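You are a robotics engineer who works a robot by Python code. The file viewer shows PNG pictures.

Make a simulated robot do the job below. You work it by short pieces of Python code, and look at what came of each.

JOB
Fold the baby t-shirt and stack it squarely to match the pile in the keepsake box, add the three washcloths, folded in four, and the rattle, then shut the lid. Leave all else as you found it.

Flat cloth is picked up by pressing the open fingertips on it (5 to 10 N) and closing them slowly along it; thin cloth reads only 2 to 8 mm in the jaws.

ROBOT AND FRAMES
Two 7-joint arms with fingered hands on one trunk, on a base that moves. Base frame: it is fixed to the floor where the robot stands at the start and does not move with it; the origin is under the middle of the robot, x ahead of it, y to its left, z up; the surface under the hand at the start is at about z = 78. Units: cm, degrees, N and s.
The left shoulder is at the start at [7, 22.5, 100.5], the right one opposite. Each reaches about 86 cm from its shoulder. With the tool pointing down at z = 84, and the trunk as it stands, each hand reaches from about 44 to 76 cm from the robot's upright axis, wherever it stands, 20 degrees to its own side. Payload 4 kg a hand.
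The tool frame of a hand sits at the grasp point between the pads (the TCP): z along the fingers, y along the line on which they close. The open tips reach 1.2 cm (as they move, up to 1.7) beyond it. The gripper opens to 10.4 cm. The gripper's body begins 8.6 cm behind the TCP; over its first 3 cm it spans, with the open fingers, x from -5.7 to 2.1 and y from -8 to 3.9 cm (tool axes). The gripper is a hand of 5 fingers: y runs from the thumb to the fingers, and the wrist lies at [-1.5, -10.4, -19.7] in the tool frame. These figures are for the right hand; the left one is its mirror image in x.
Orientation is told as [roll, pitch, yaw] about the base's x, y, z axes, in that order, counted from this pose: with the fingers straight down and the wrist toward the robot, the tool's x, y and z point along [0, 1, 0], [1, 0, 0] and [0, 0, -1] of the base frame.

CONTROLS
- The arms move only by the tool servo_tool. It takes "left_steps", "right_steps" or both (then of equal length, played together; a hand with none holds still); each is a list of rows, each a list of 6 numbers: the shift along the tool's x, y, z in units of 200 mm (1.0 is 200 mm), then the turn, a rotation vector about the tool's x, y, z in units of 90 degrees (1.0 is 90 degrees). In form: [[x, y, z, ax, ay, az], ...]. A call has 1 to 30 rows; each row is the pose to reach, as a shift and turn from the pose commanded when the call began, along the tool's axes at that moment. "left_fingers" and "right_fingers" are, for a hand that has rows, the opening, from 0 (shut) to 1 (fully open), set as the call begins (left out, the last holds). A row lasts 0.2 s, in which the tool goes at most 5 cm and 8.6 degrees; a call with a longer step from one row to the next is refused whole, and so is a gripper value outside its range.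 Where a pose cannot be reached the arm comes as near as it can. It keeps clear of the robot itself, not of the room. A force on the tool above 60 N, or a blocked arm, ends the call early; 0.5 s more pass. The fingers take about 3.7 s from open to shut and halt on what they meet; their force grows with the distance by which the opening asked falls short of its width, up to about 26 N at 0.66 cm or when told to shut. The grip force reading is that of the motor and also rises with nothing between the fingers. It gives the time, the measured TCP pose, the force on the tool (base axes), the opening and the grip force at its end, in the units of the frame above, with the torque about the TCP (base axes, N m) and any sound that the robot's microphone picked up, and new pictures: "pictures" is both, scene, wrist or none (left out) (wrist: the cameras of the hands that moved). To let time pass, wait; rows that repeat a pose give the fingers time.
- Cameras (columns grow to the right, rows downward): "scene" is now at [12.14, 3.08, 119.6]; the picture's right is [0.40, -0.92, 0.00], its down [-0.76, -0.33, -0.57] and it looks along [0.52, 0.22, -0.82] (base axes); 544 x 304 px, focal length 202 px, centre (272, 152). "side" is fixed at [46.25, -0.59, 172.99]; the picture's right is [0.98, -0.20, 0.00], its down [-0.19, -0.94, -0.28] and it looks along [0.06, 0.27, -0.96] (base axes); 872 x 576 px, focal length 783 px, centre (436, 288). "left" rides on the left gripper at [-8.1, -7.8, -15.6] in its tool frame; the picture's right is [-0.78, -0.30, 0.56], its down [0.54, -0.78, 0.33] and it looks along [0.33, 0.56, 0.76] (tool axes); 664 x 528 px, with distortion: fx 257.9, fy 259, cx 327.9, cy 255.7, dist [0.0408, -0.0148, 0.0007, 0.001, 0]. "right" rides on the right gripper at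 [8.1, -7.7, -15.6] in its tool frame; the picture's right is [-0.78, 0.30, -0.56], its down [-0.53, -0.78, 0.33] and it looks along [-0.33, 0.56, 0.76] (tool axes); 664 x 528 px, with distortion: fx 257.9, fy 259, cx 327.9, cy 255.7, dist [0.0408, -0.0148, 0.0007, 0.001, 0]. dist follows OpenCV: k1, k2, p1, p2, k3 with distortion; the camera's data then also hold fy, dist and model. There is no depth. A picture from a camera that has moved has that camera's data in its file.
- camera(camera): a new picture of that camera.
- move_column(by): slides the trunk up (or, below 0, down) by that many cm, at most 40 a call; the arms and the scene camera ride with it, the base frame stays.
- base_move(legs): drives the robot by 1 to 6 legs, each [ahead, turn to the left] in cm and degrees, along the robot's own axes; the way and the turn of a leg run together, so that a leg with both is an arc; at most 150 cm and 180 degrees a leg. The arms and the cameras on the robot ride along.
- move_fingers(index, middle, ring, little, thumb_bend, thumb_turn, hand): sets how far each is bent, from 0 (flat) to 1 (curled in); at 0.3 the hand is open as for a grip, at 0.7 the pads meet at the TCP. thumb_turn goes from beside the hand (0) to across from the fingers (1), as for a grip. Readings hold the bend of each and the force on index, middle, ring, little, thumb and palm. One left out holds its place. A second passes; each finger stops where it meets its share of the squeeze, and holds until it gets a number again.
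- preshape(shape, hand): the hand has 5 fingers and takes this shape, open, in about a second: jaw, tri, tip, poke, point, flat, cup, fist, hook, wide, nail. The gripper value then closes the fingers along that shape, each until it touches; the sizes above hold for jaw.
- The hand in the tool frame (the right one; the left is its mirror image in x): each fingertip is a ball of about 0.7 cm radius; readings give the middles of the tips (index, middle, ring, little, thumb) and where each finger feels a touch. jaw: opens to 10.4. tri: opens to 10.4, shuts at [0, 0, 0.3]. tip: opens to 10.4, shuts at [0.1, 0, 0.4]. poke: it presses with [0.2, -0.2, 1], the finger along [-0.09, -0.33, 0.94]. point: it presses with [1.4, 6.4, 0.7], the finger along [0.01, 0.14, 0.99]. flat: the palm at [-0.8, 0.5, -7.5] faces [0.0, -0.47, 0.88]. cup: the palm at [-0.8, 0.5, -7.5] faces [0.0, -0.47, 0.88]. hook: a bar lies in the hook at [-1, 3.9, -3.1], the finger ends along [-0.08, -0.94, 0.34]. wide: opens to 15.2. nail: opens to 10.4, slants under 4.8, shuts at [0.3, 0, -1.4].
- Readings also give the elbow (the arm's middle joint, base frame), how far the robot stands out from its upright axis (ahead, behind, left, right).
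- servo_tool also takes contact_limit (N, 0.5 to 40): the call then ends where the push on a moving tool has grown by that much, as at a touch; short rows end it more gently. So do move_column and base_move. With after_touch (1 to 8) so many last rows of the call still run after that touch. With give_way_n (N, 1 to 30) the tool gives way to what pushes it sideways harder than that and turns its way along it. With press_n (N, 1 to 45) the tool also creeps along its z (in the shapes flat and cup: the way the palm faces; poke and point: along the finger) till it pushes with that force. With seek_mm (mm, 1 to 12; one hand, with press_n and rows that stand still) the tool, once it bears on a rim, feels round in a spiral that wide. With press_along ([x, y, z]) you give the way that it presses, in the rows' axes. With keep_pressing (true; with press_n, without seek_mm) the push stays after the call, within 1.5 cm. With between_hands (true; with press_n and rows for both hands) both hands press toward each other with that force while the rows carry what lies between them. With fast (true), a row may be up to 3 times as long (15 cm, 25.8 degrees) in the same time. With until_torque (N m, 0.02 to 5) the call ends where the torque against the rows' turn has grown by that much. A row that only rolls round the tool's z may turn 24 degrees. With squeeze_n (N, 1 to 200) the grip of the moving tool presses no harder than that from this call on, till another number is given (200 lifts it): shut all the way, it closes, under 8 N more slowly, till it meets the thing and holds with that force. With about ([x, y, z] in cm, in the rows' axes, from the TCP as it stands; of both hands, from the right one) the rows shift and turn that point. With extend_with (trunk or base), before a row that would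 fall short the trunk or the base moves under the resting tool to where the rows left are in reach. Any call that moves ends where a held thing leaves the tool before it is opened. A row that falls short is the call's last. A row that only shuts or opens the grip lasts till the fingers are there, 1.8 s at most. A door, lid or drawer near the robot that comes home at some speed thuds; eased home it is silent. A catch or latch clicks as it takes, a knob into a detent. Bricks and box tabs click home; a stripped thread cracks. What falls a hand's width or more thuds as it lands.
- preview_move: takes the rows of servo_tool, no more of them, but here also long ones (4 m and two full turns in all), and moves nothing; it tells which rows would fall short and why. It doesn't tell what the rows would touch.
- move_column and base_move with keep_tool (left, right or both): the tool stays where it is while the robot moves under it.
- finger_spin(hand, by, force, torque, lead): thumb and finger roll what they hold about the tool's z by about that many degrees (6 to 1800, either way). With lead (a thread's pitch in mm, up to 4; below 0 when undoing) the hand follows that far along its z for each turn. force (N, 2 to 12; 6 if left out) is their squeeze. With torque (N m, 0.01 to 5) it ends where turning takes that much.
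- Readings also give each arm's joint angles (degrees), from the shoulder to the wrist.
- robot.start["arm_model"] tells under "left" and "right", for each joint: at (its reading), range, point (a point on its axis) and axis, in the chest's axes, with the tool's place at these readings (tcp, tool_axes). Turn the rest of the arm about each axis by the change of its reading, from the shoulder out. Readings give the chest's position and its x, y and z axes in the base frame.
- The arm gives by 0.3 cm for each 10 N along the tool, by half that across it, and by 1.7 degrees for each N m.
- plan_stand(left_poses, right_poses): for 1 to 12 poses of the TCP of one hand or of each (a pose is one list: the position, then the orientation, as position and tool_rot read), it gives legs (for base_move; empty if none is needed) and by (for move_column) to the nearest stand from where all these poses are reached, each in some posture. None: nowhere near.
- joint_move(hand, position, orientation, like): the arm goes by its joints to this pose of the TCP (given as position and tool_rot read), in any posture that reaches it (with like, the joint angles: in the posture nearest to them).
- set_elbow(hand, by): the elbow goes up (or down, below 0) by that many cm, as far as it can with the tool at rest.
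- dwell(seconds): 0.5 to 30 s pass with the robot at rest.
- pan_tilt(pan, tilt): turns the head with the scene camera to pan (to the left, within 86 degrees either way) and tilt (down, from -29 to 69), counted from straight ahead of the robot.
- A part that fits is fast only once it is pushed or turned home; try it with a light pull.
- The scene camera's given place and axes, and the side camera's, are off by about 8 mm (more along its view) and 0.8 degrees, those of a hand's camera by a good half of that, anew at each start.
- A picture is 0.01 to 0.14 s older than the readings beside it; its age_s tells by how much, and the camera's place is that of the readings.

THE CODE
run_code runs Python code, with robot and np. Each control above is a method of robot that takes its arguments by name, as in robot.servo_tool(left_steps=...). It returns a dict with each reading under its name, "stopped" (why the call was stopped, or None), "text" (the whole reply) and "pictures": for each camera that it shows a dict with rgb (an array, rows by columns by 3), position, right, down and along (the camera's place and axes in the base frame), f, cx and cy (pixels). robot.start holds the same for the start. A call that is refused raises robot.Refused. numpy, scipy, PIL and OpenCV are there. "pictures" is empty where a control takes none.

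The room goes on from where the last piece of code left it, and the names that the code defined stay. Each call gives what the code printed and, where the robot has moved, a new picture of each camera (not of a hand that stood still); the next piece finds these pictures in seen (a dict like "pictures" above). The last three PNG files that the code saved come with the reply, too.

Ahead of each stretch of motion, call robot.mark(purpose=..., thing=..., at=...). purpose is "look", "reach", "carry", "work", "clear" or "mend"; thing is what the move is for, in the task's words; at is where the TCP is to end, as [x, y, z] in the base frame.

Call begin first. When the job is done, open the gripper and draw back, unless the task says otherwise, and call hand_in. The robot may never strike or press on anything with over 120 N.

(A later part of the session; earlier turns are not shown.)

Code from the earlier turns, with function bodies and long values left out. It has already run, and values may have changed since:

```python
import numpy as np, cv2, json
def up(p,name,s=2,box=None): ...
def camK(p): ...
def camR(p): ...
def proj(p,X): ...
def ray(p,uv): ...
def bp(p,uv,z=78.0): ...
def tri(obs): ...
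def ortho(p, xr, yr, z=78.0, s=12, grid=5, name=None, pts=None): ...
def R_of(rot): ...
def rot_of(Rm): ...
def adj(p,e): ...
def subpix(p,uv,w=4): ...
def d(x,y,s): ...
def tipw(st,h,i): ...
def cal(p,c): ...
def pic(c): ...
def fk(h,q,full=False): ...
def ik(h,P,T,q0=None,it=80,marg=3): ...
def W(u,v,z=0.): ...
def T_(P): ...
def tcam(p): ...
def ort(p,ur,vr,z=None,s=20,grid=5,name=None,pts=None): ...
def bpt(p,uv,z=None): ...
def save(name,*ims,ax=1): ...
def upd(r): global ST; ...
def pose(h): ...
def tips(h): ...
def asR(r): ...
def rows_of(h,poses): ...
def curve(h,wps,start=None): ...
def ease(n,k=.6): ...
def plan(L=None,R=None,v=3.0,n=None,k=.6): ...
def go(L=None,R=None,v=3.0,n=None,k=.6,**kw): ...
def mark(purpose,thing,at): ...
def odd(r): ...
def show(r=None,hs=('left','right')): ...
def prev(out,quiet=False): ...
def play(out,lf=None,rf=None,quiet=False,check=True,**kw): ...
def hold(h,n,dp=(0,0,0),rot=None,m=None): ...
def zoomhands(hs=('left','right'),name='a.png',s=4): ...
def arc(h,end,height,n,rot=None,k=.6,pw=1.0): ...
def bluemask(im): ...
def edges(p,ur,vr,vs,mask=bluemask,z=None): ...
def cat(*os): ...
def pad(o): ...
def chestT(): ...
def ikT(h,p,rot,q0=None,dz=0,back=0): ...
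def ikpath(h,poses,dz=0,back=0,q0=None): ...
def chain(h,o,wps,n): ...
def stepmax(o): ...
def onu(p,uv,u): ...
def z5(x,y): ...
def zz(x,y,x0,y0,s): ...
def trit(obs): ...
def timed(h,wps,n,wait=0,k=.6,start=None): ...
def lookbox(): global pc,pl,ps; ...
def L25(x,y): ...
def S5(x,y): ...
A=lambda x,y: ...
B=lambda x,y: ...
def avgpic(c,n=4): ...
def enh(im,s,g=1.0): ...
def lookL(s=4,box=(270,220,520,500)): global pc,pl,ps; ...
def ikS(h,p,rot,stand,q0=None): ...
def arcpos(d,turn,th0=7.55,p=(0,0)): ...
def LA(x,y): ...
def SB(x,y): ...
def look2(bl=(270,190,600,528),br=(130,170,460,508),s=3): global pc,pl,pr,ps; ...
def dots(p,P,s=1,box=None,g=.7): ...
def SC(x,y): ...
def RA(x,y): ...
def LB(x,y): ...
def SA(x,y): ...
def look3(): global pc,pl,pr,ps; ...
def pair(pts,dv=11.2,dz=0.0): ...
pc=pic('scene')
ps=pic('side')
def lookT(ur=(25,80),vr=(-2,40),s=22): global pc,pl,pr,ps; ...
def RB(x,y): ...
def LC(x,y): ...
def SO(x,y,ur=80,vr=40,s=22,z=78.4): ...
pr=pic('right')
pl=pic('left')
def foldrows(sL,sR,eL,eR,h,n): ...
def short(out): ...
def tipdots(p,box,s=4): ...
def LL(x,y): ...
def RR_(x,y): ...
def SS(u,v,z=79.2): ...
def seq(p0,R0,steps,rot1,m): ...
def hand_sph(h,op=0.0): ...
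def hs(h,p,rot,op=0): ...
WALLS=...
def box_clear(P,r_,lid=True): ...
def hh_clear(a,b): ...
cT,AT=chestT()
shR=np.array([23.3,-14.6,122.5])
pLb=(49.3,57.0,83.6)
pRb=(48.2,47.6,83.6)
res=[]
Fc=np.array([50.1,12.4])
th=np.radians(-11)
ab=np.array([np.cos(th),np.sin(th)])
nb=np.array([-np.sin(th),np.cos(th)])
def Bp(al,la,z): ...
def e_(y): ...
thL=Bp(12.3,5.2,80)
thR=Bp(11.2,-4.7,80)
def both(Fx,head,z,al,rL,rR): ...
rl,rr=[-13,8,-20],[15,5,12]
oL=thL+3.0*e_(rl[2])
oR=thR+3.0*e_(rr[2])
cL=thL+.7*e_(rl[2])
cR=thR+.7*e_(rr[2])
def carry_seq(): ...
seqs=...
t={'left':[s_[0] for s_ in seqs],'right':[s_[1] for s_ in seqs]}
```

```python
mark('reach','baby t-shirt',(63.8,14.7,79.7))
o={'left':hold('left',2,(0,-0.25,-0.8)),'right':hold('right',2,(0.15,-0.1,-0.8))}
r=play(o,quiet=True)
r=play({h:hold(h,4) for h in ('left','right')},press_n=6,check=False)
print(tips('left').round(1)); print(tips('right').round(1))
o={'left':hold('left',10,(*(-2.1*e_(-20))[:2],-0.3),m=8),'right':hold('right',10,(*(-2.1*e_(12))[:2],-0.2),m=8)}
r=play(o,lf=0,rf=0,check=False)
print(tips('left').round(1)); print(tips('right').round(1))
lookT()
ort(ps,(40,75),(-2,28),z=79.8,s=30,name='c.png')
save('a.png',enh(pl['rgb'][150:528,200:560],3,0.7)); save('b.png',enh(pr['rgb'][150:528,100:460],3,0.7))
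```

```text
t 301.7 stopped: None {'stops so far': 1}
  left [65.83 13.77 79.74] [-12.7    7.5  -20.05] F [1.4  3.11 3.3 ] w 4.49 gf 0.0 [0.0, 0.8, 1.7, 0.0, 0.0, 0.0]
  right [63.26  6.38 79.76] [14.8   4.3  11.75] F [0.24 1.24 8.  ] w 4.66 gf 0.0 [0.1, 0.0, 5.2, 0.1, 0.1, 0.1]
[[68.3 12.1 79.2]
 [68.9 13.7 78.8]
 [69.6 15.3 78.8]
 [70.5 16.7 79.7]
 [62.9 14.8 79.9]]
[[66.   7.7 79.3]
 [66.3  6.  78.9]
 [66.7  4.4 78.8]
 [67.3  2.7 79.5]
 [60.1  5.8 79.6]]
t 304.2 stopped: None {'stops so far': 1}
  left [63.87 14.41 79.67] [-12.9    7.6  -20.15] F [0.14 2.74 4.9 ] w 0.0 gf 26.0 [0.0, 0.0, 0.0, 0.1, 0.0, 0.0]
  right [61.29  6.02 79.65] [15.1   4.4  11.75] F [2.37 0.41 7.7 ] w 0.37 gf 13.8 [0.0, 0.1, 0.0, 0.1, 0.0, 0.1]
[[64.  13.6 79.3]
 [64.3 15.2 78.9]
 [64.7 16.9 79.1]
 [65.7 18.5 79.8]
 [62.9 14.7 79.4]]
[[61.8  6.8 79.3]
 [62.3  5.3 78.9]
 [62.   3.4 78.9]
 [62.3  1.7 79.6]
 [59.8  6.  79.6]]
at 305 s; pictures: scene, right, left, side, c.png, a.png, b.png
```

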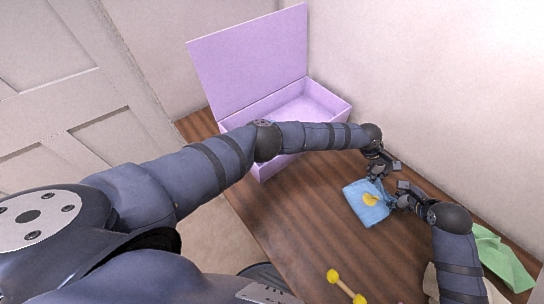

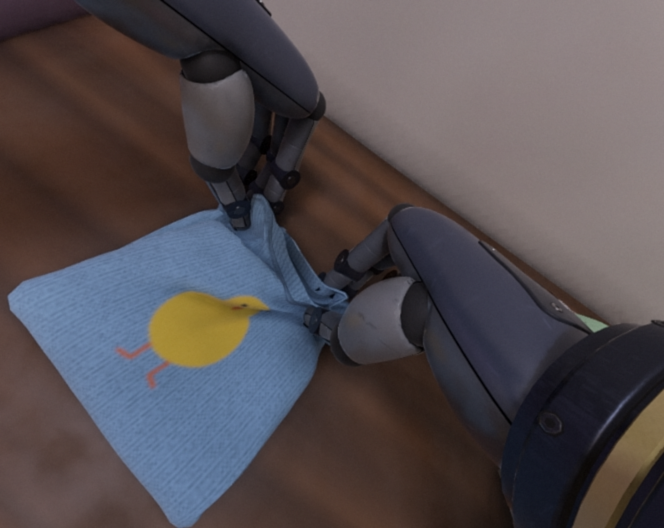

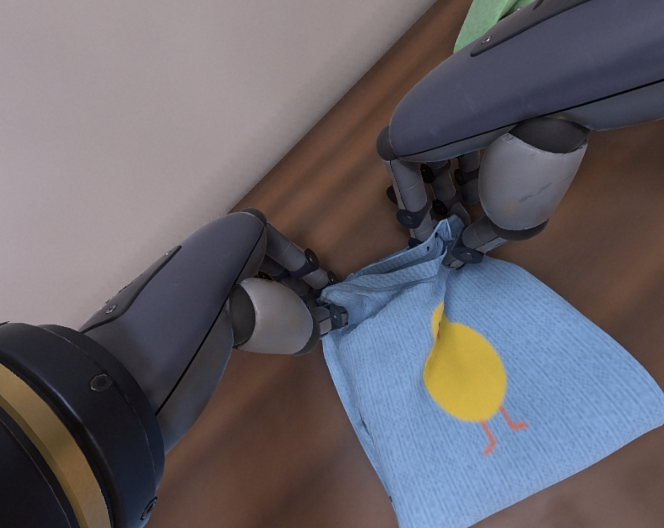

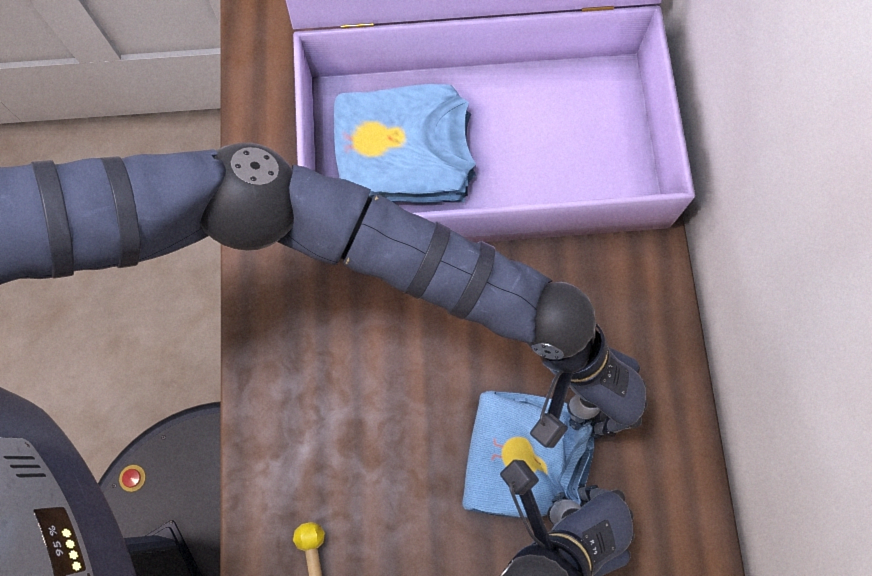

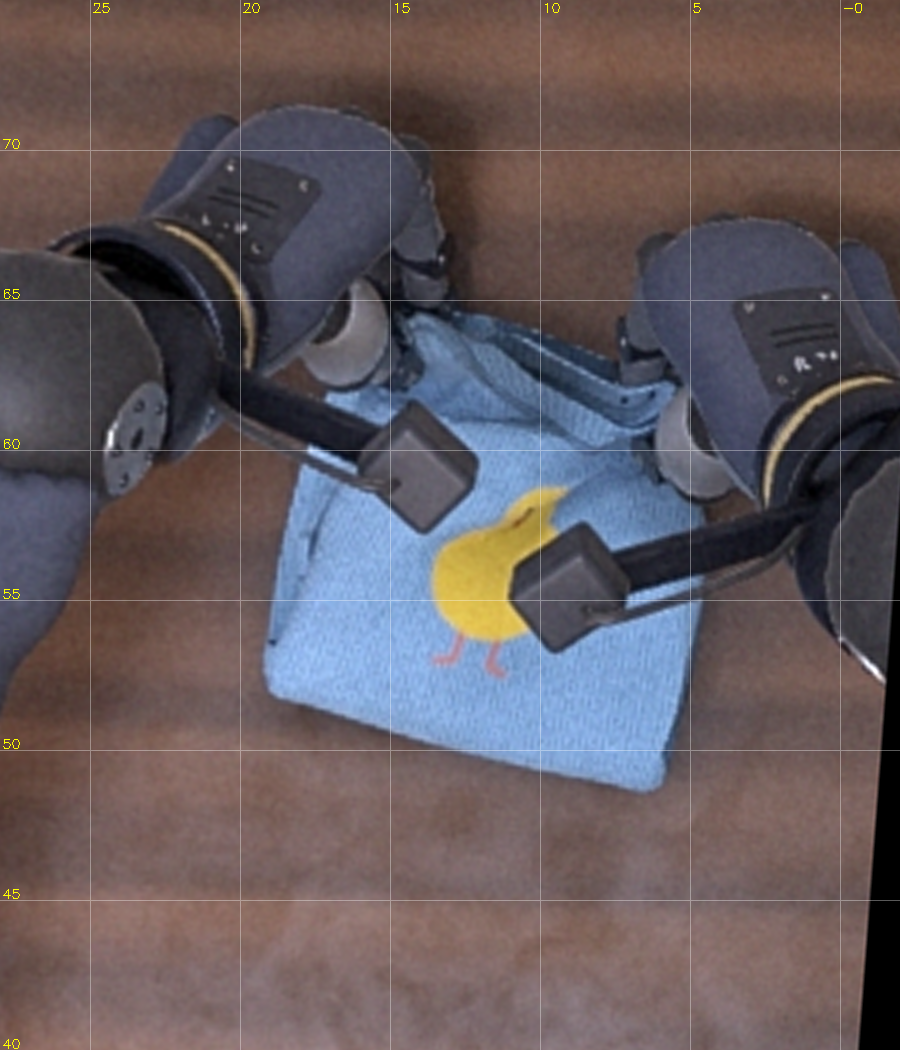

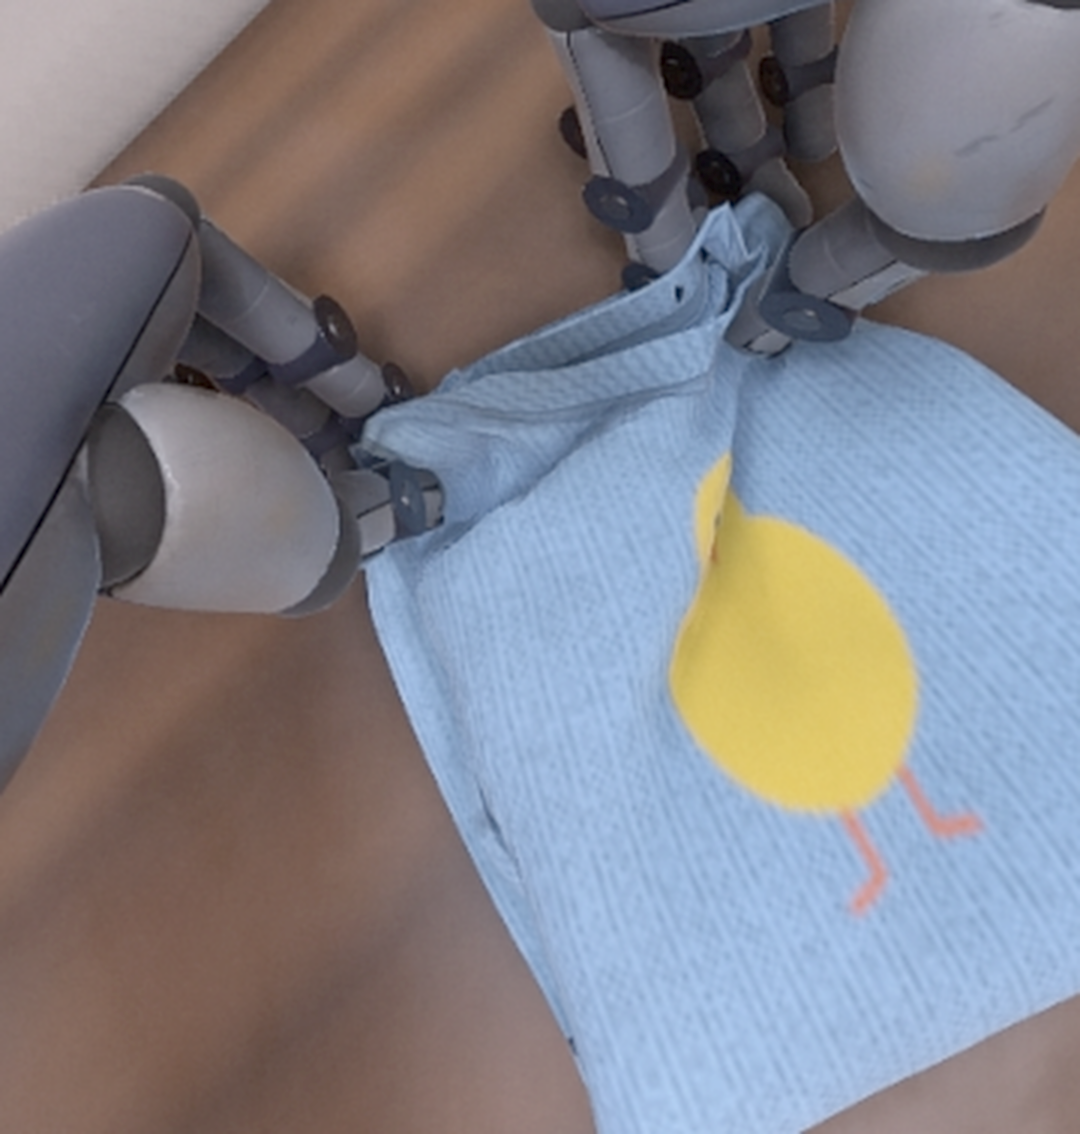

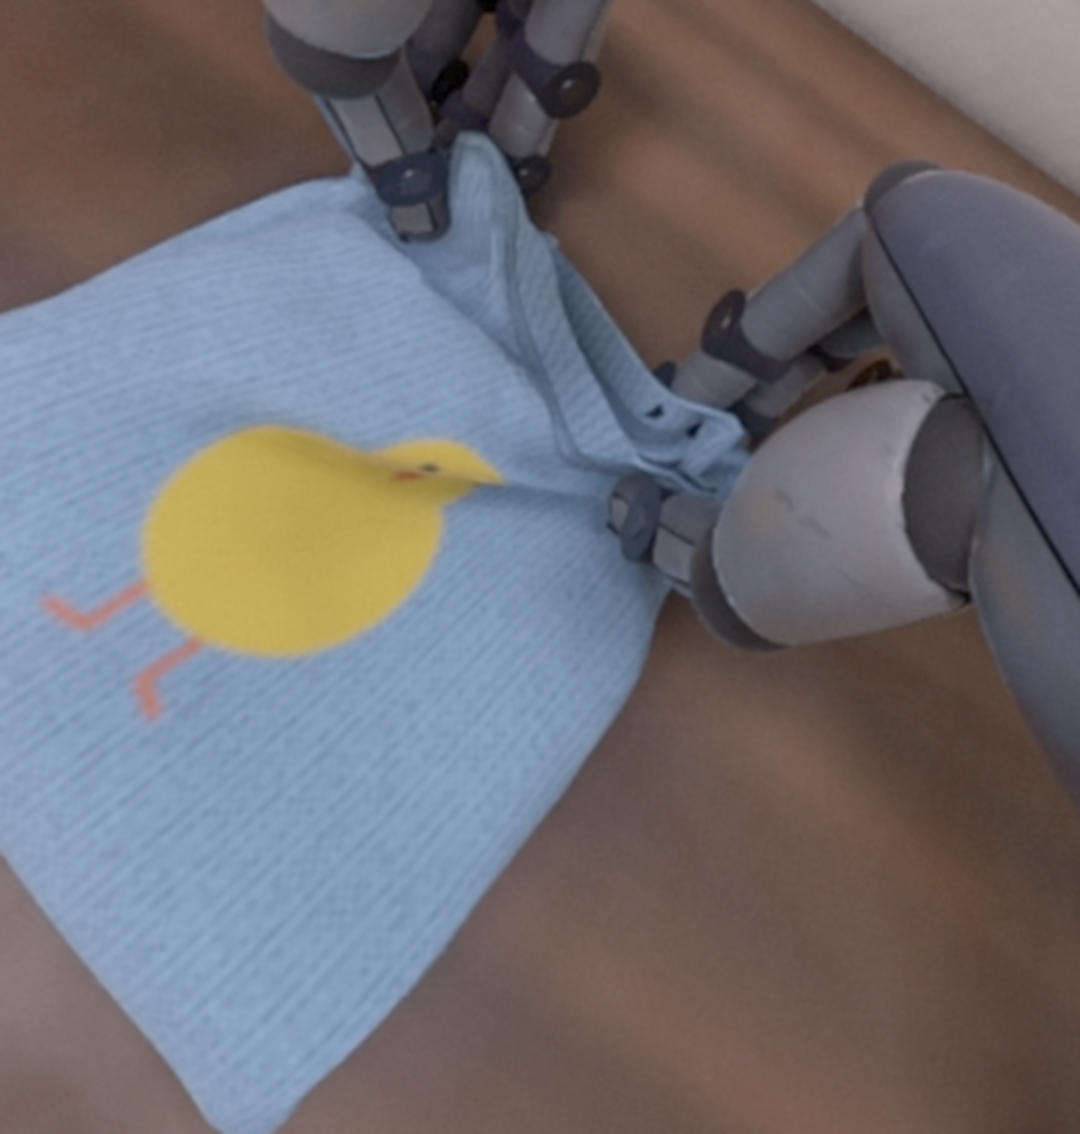

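```python
Fc=np.array([50.5,12.5])
def both(Fx,head,z,al,rL,rR):
    t=np.radians(head); a=np.array([np.cos(t),np.sin(t)]); n=np.array([-np.sin(t),np.cos(t)]); c=np.array(Fx)
    return (np.array([*(c+(al+.35)*a+4.85*n),z]),rL),(np.array([*(c+(al-.35)*a-4.2*n),z]),rR)
def goB(seq,**kw): return plan(L=[s_[0] for s_ in seq],R=[s_[1] for s_ in seq],**kw)
mark('carry','baby t-shirt',(49.3,57,83.8))
o=goB([both(Fc,-12,82,12.1,[-12,7,-20],[15,2,12]),both(Fc,-12,86.5,10.5,[-9,4,-20],[15,-7,13]),both(Fc,-12,90,9,[-7,0,-19],[14,-13,14])],n=8)
r=play(o)
lookT()
save('a.png',enh(pl['rgb'][150:528,200:560],3,0.7)); save('b.png',enh(pr['rgb'][150:528,100:460],3,0.7)); up(pc,'c.png',12,(335,140,415,235))
```

```text
t 307.3 stopped: None {'stops so far': 1}
  left [60.69 15.39 89.66] [ -7.2    0.6  -18.65] F [ 0.16  1.84 -1.1 ] w 0.0 gf 26.1 [0.1, 0.0, 0.1, 0.1, 0.0, 0.0]
  right [57.98  6.61 89.46] [ 14.   -12.6   14.25] F [-1.85  0.26 -2.  ] w 0.0 gf 26.0 [0.1, 0.0, 0.0, 0.0, 0.1, 0.1]
at 308 s; pictures: scene, right, left, side, a.png, b.png, c.png
```

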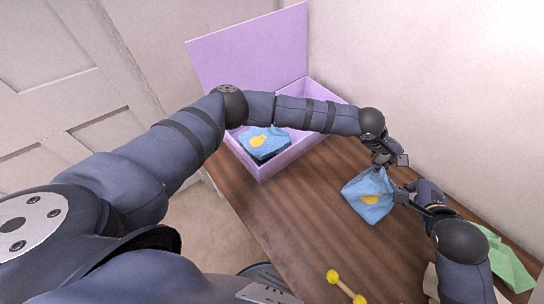

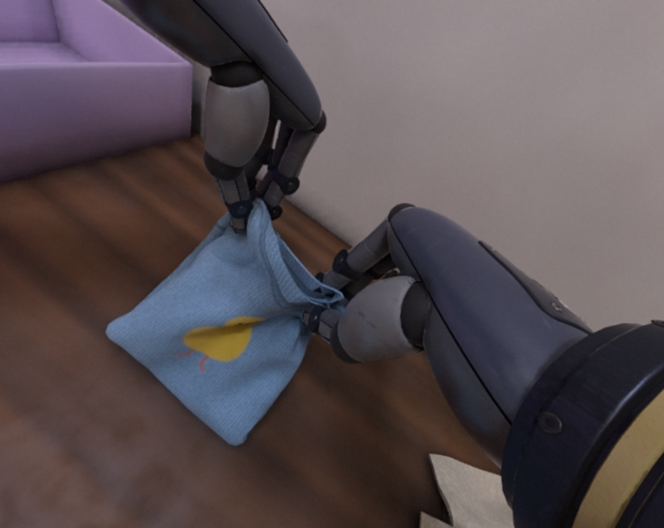

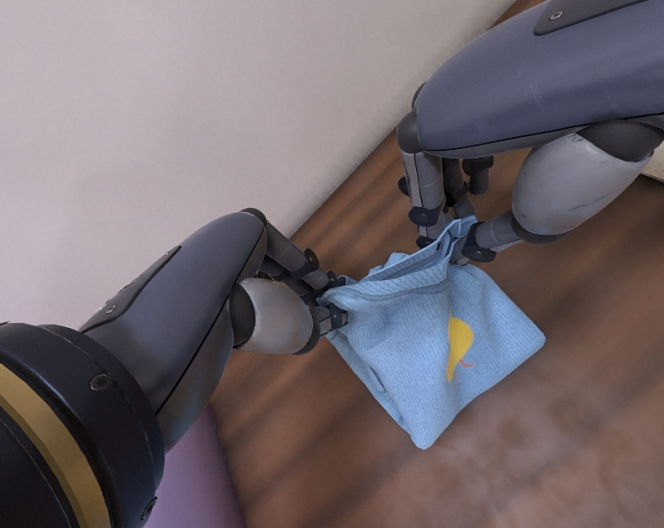

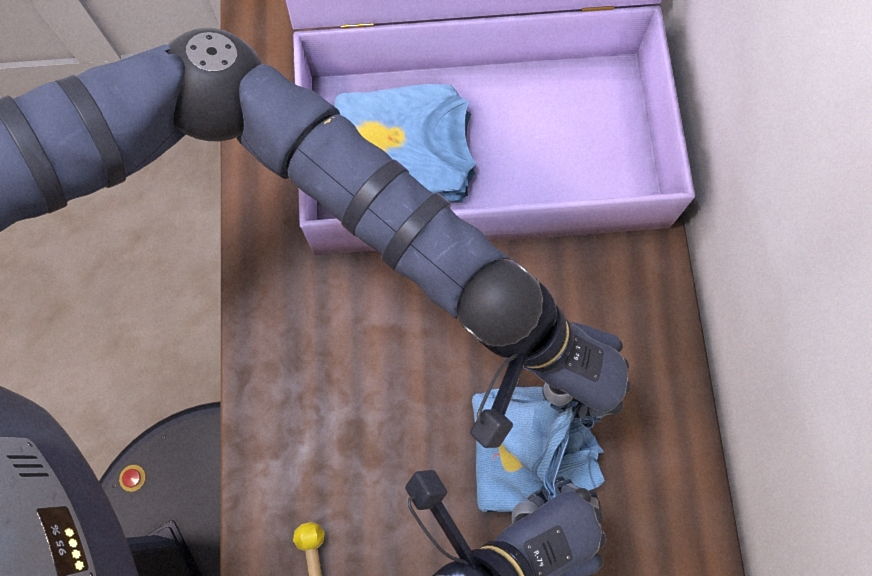

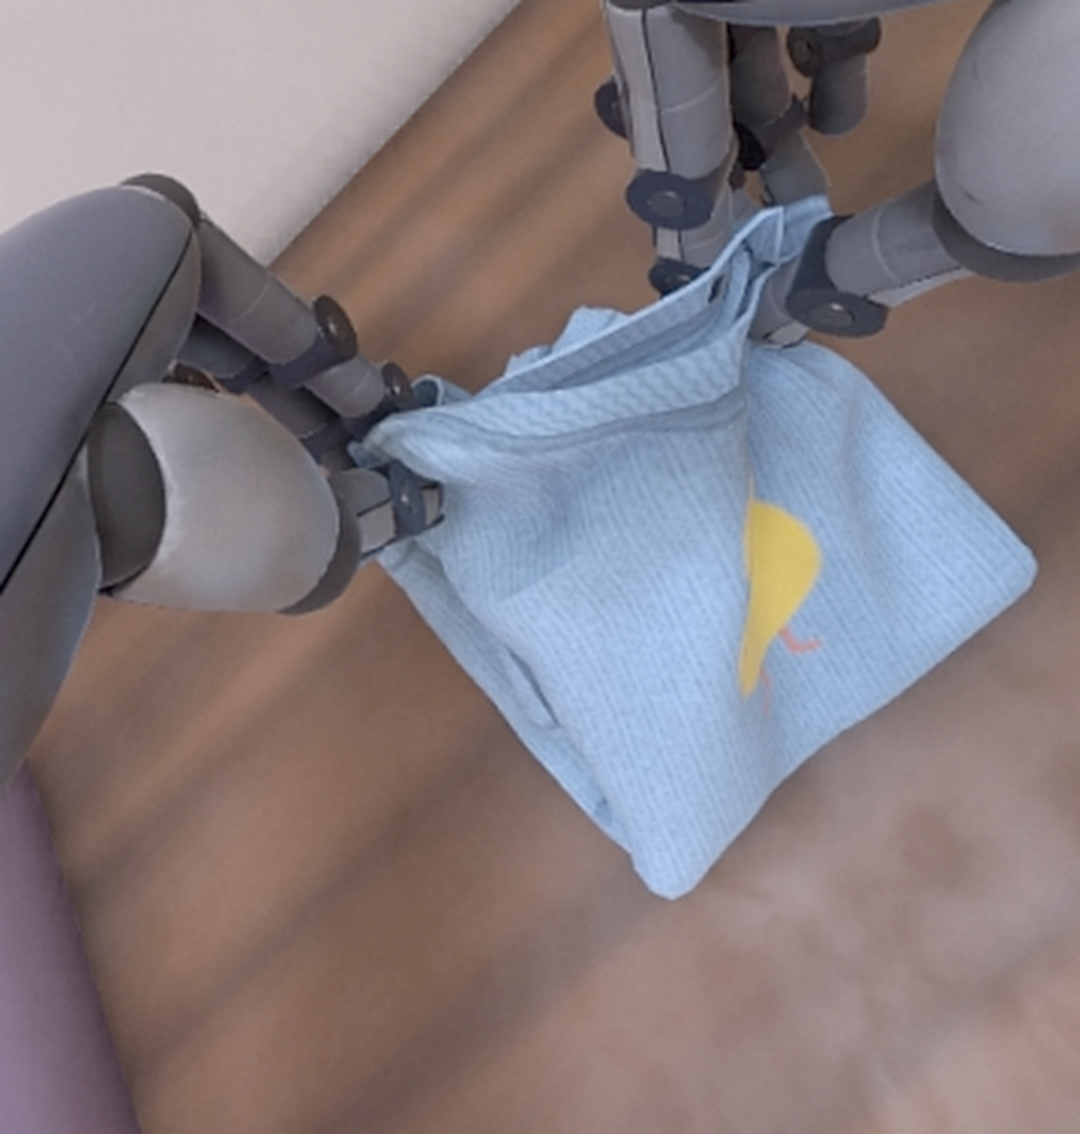

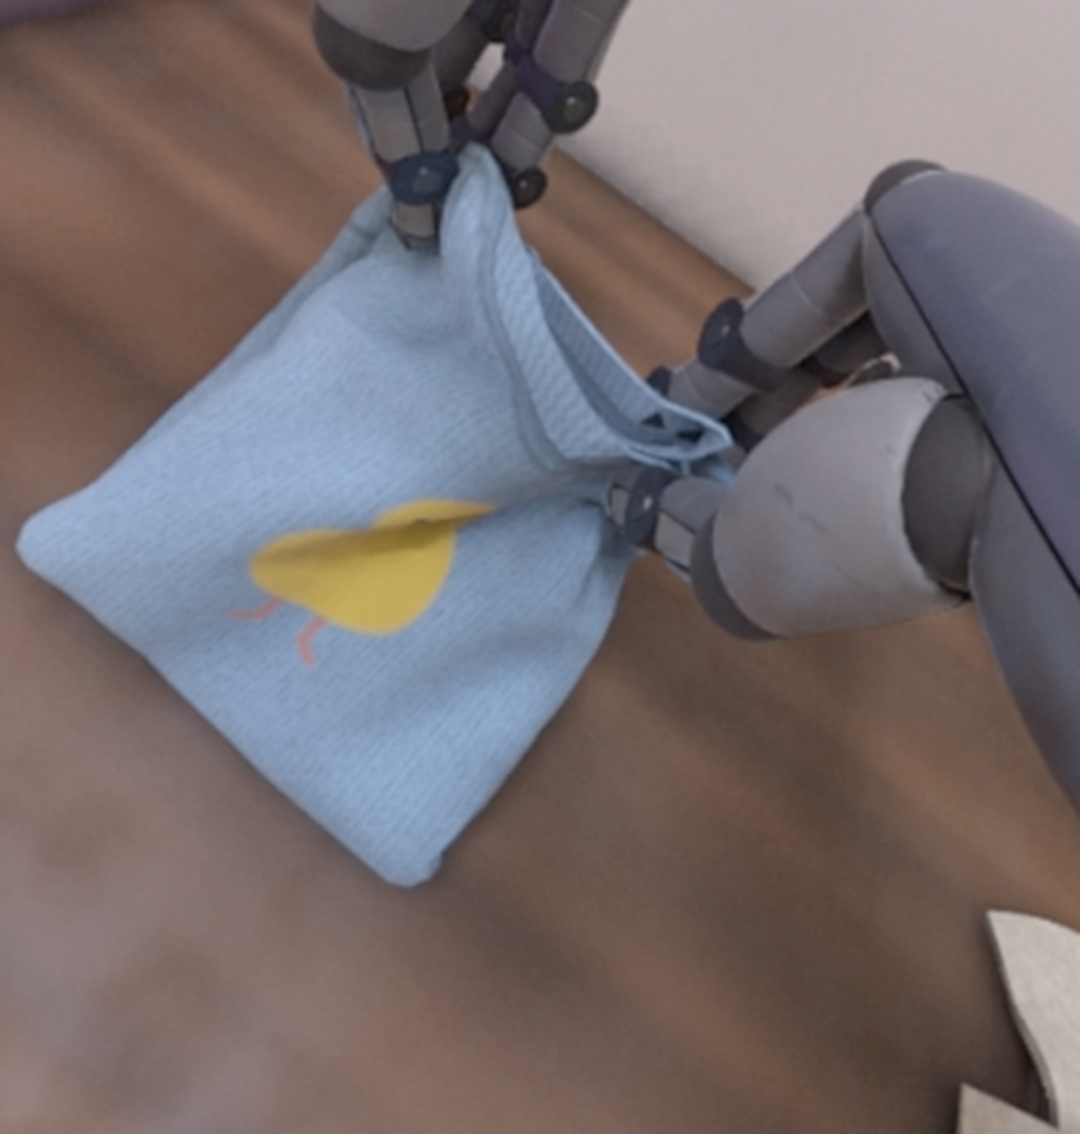

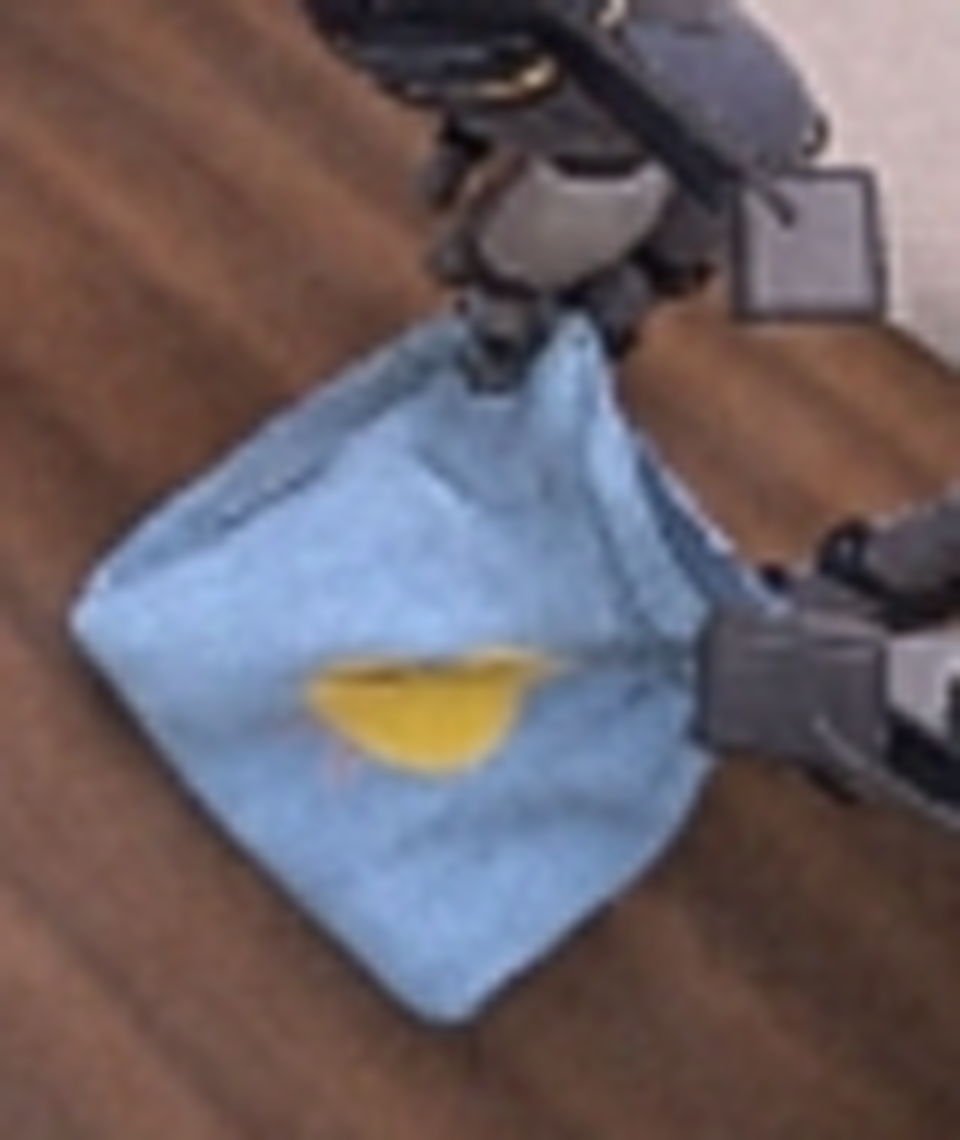

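```python
p_=avgpic('side') if True else ps
save('a.png',enh(p_['rgb'][360:540,450:650],6,0.8))
save('b.png',enh(pl['rgb'][215:345,310:490],7,0.7))
```

```text
at 308 s; pictures: a.png, b.png
```

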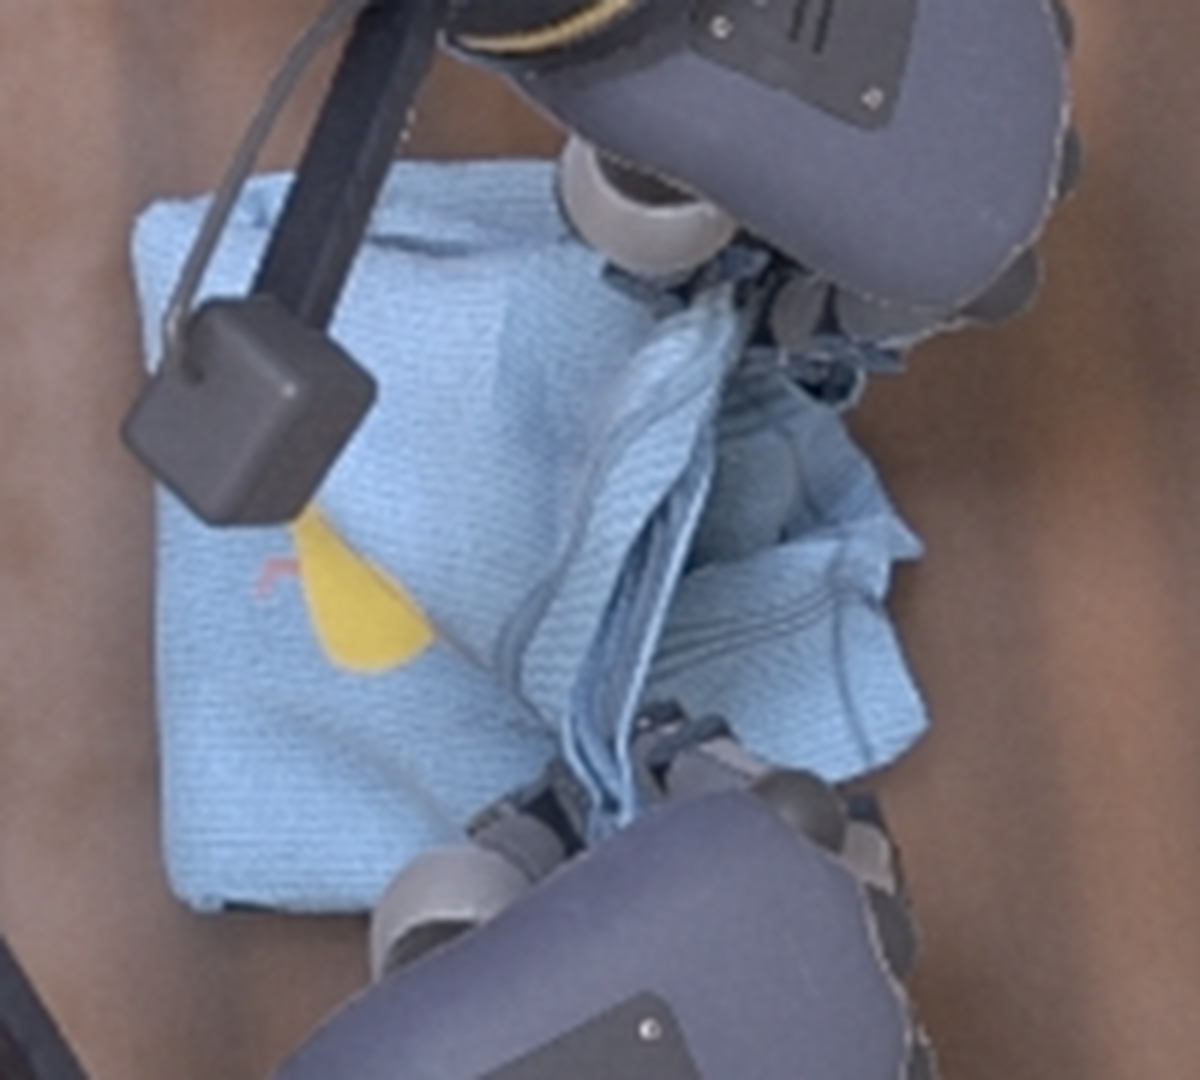

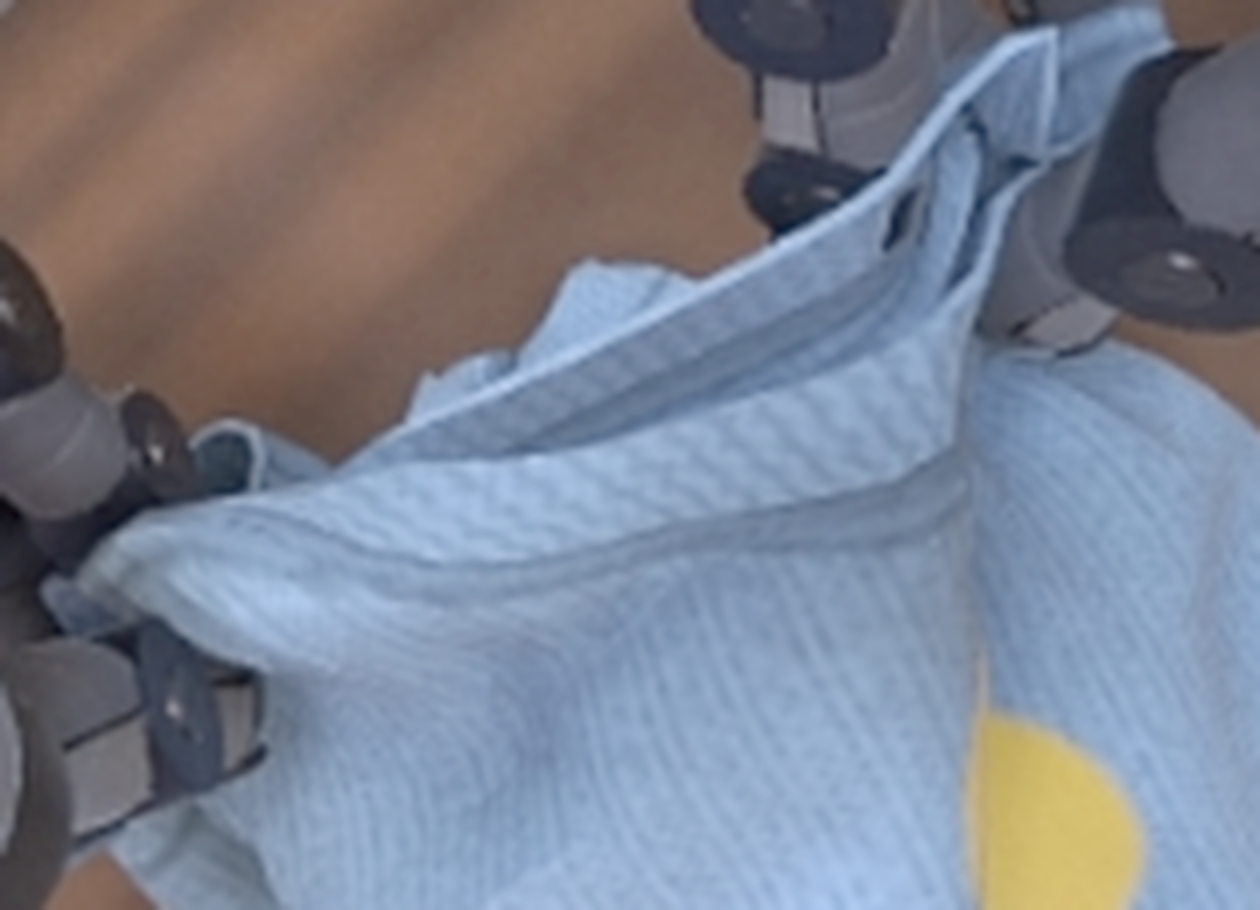

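```python
mark('mend','baby t-shirt',(61,6.2,81.3))
o=plan(L=[((62.8,15.0,85.5),[-10,3,-20]),((64.5,14.7,80.5),[-13,3,-20])],R=[((59.8,6.4,86),[14,-5,13]),((61.2,6.2,81.4),[11,6,12])],n=7)
print([round(hh_clear(hs('left',a[0],rot_of(a[1])),hs('right',b[0],rot_of(b[1]))),1) for a,b in zip(o['left'],o['right'])])
o=plan(L=[((62.8,15.0,85.5),[-11,3,-20]),((64.5,14.7,80.5),[-15,9,-20])],R=[((59.8,6.4,86),[14,-7,13]),((61.2,6.2,81.4),[13,0,12])],n=7)
print([round(hh_clear(hs('left',a[0],rot_of(a[1])),hs('right',b[0],rot_of(b[1]))),1) for a,b in zip(o['left'],o['right'])])
r=play(o)
lookT()
ort(ps,(40,75),(-2,28),z=79.5,s=30,name='c.png')
save('a.png',enh(pl['rgb'][150:528,200:560],3,0.7)); save('b.png',enh(pr['rgb'][150:528,100:460],3,0.7))
```

```text
[np.float64(3.2), np.float64(2.7), np.float64(2.2), np.float64(1.5), np.float64(0.8), np.float64(0.4), np.float64(0.2)]
[np.float64(3.4), np.float64(3.3), np.float64(3.2), np.float64(3.2), np.float64(3.2), np.float64(3.2), np.float64(3.3)]
t 309.7 stopped: None {'stops so far': 1}
  left [64.52 14.68 80.55] [-14.9    8.7  -20.05] F [-0.28  2.08  0.4 ] w 0.0 gf 25.6 [0.1, 0.0, 0.1, 0.1, 0.0, 0.1]
  right [61.16  6.22 81.45] [13.3  -0.2  11.85] F [-0.89  1.4  -0.1 ] w 0.0 gf 25.9 [0.0, 0.0, 0.1, 0.0, 0.1, 0.0]
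at 311 s; pictures: scene, right, left, side, c.png, a.png, b.png
```

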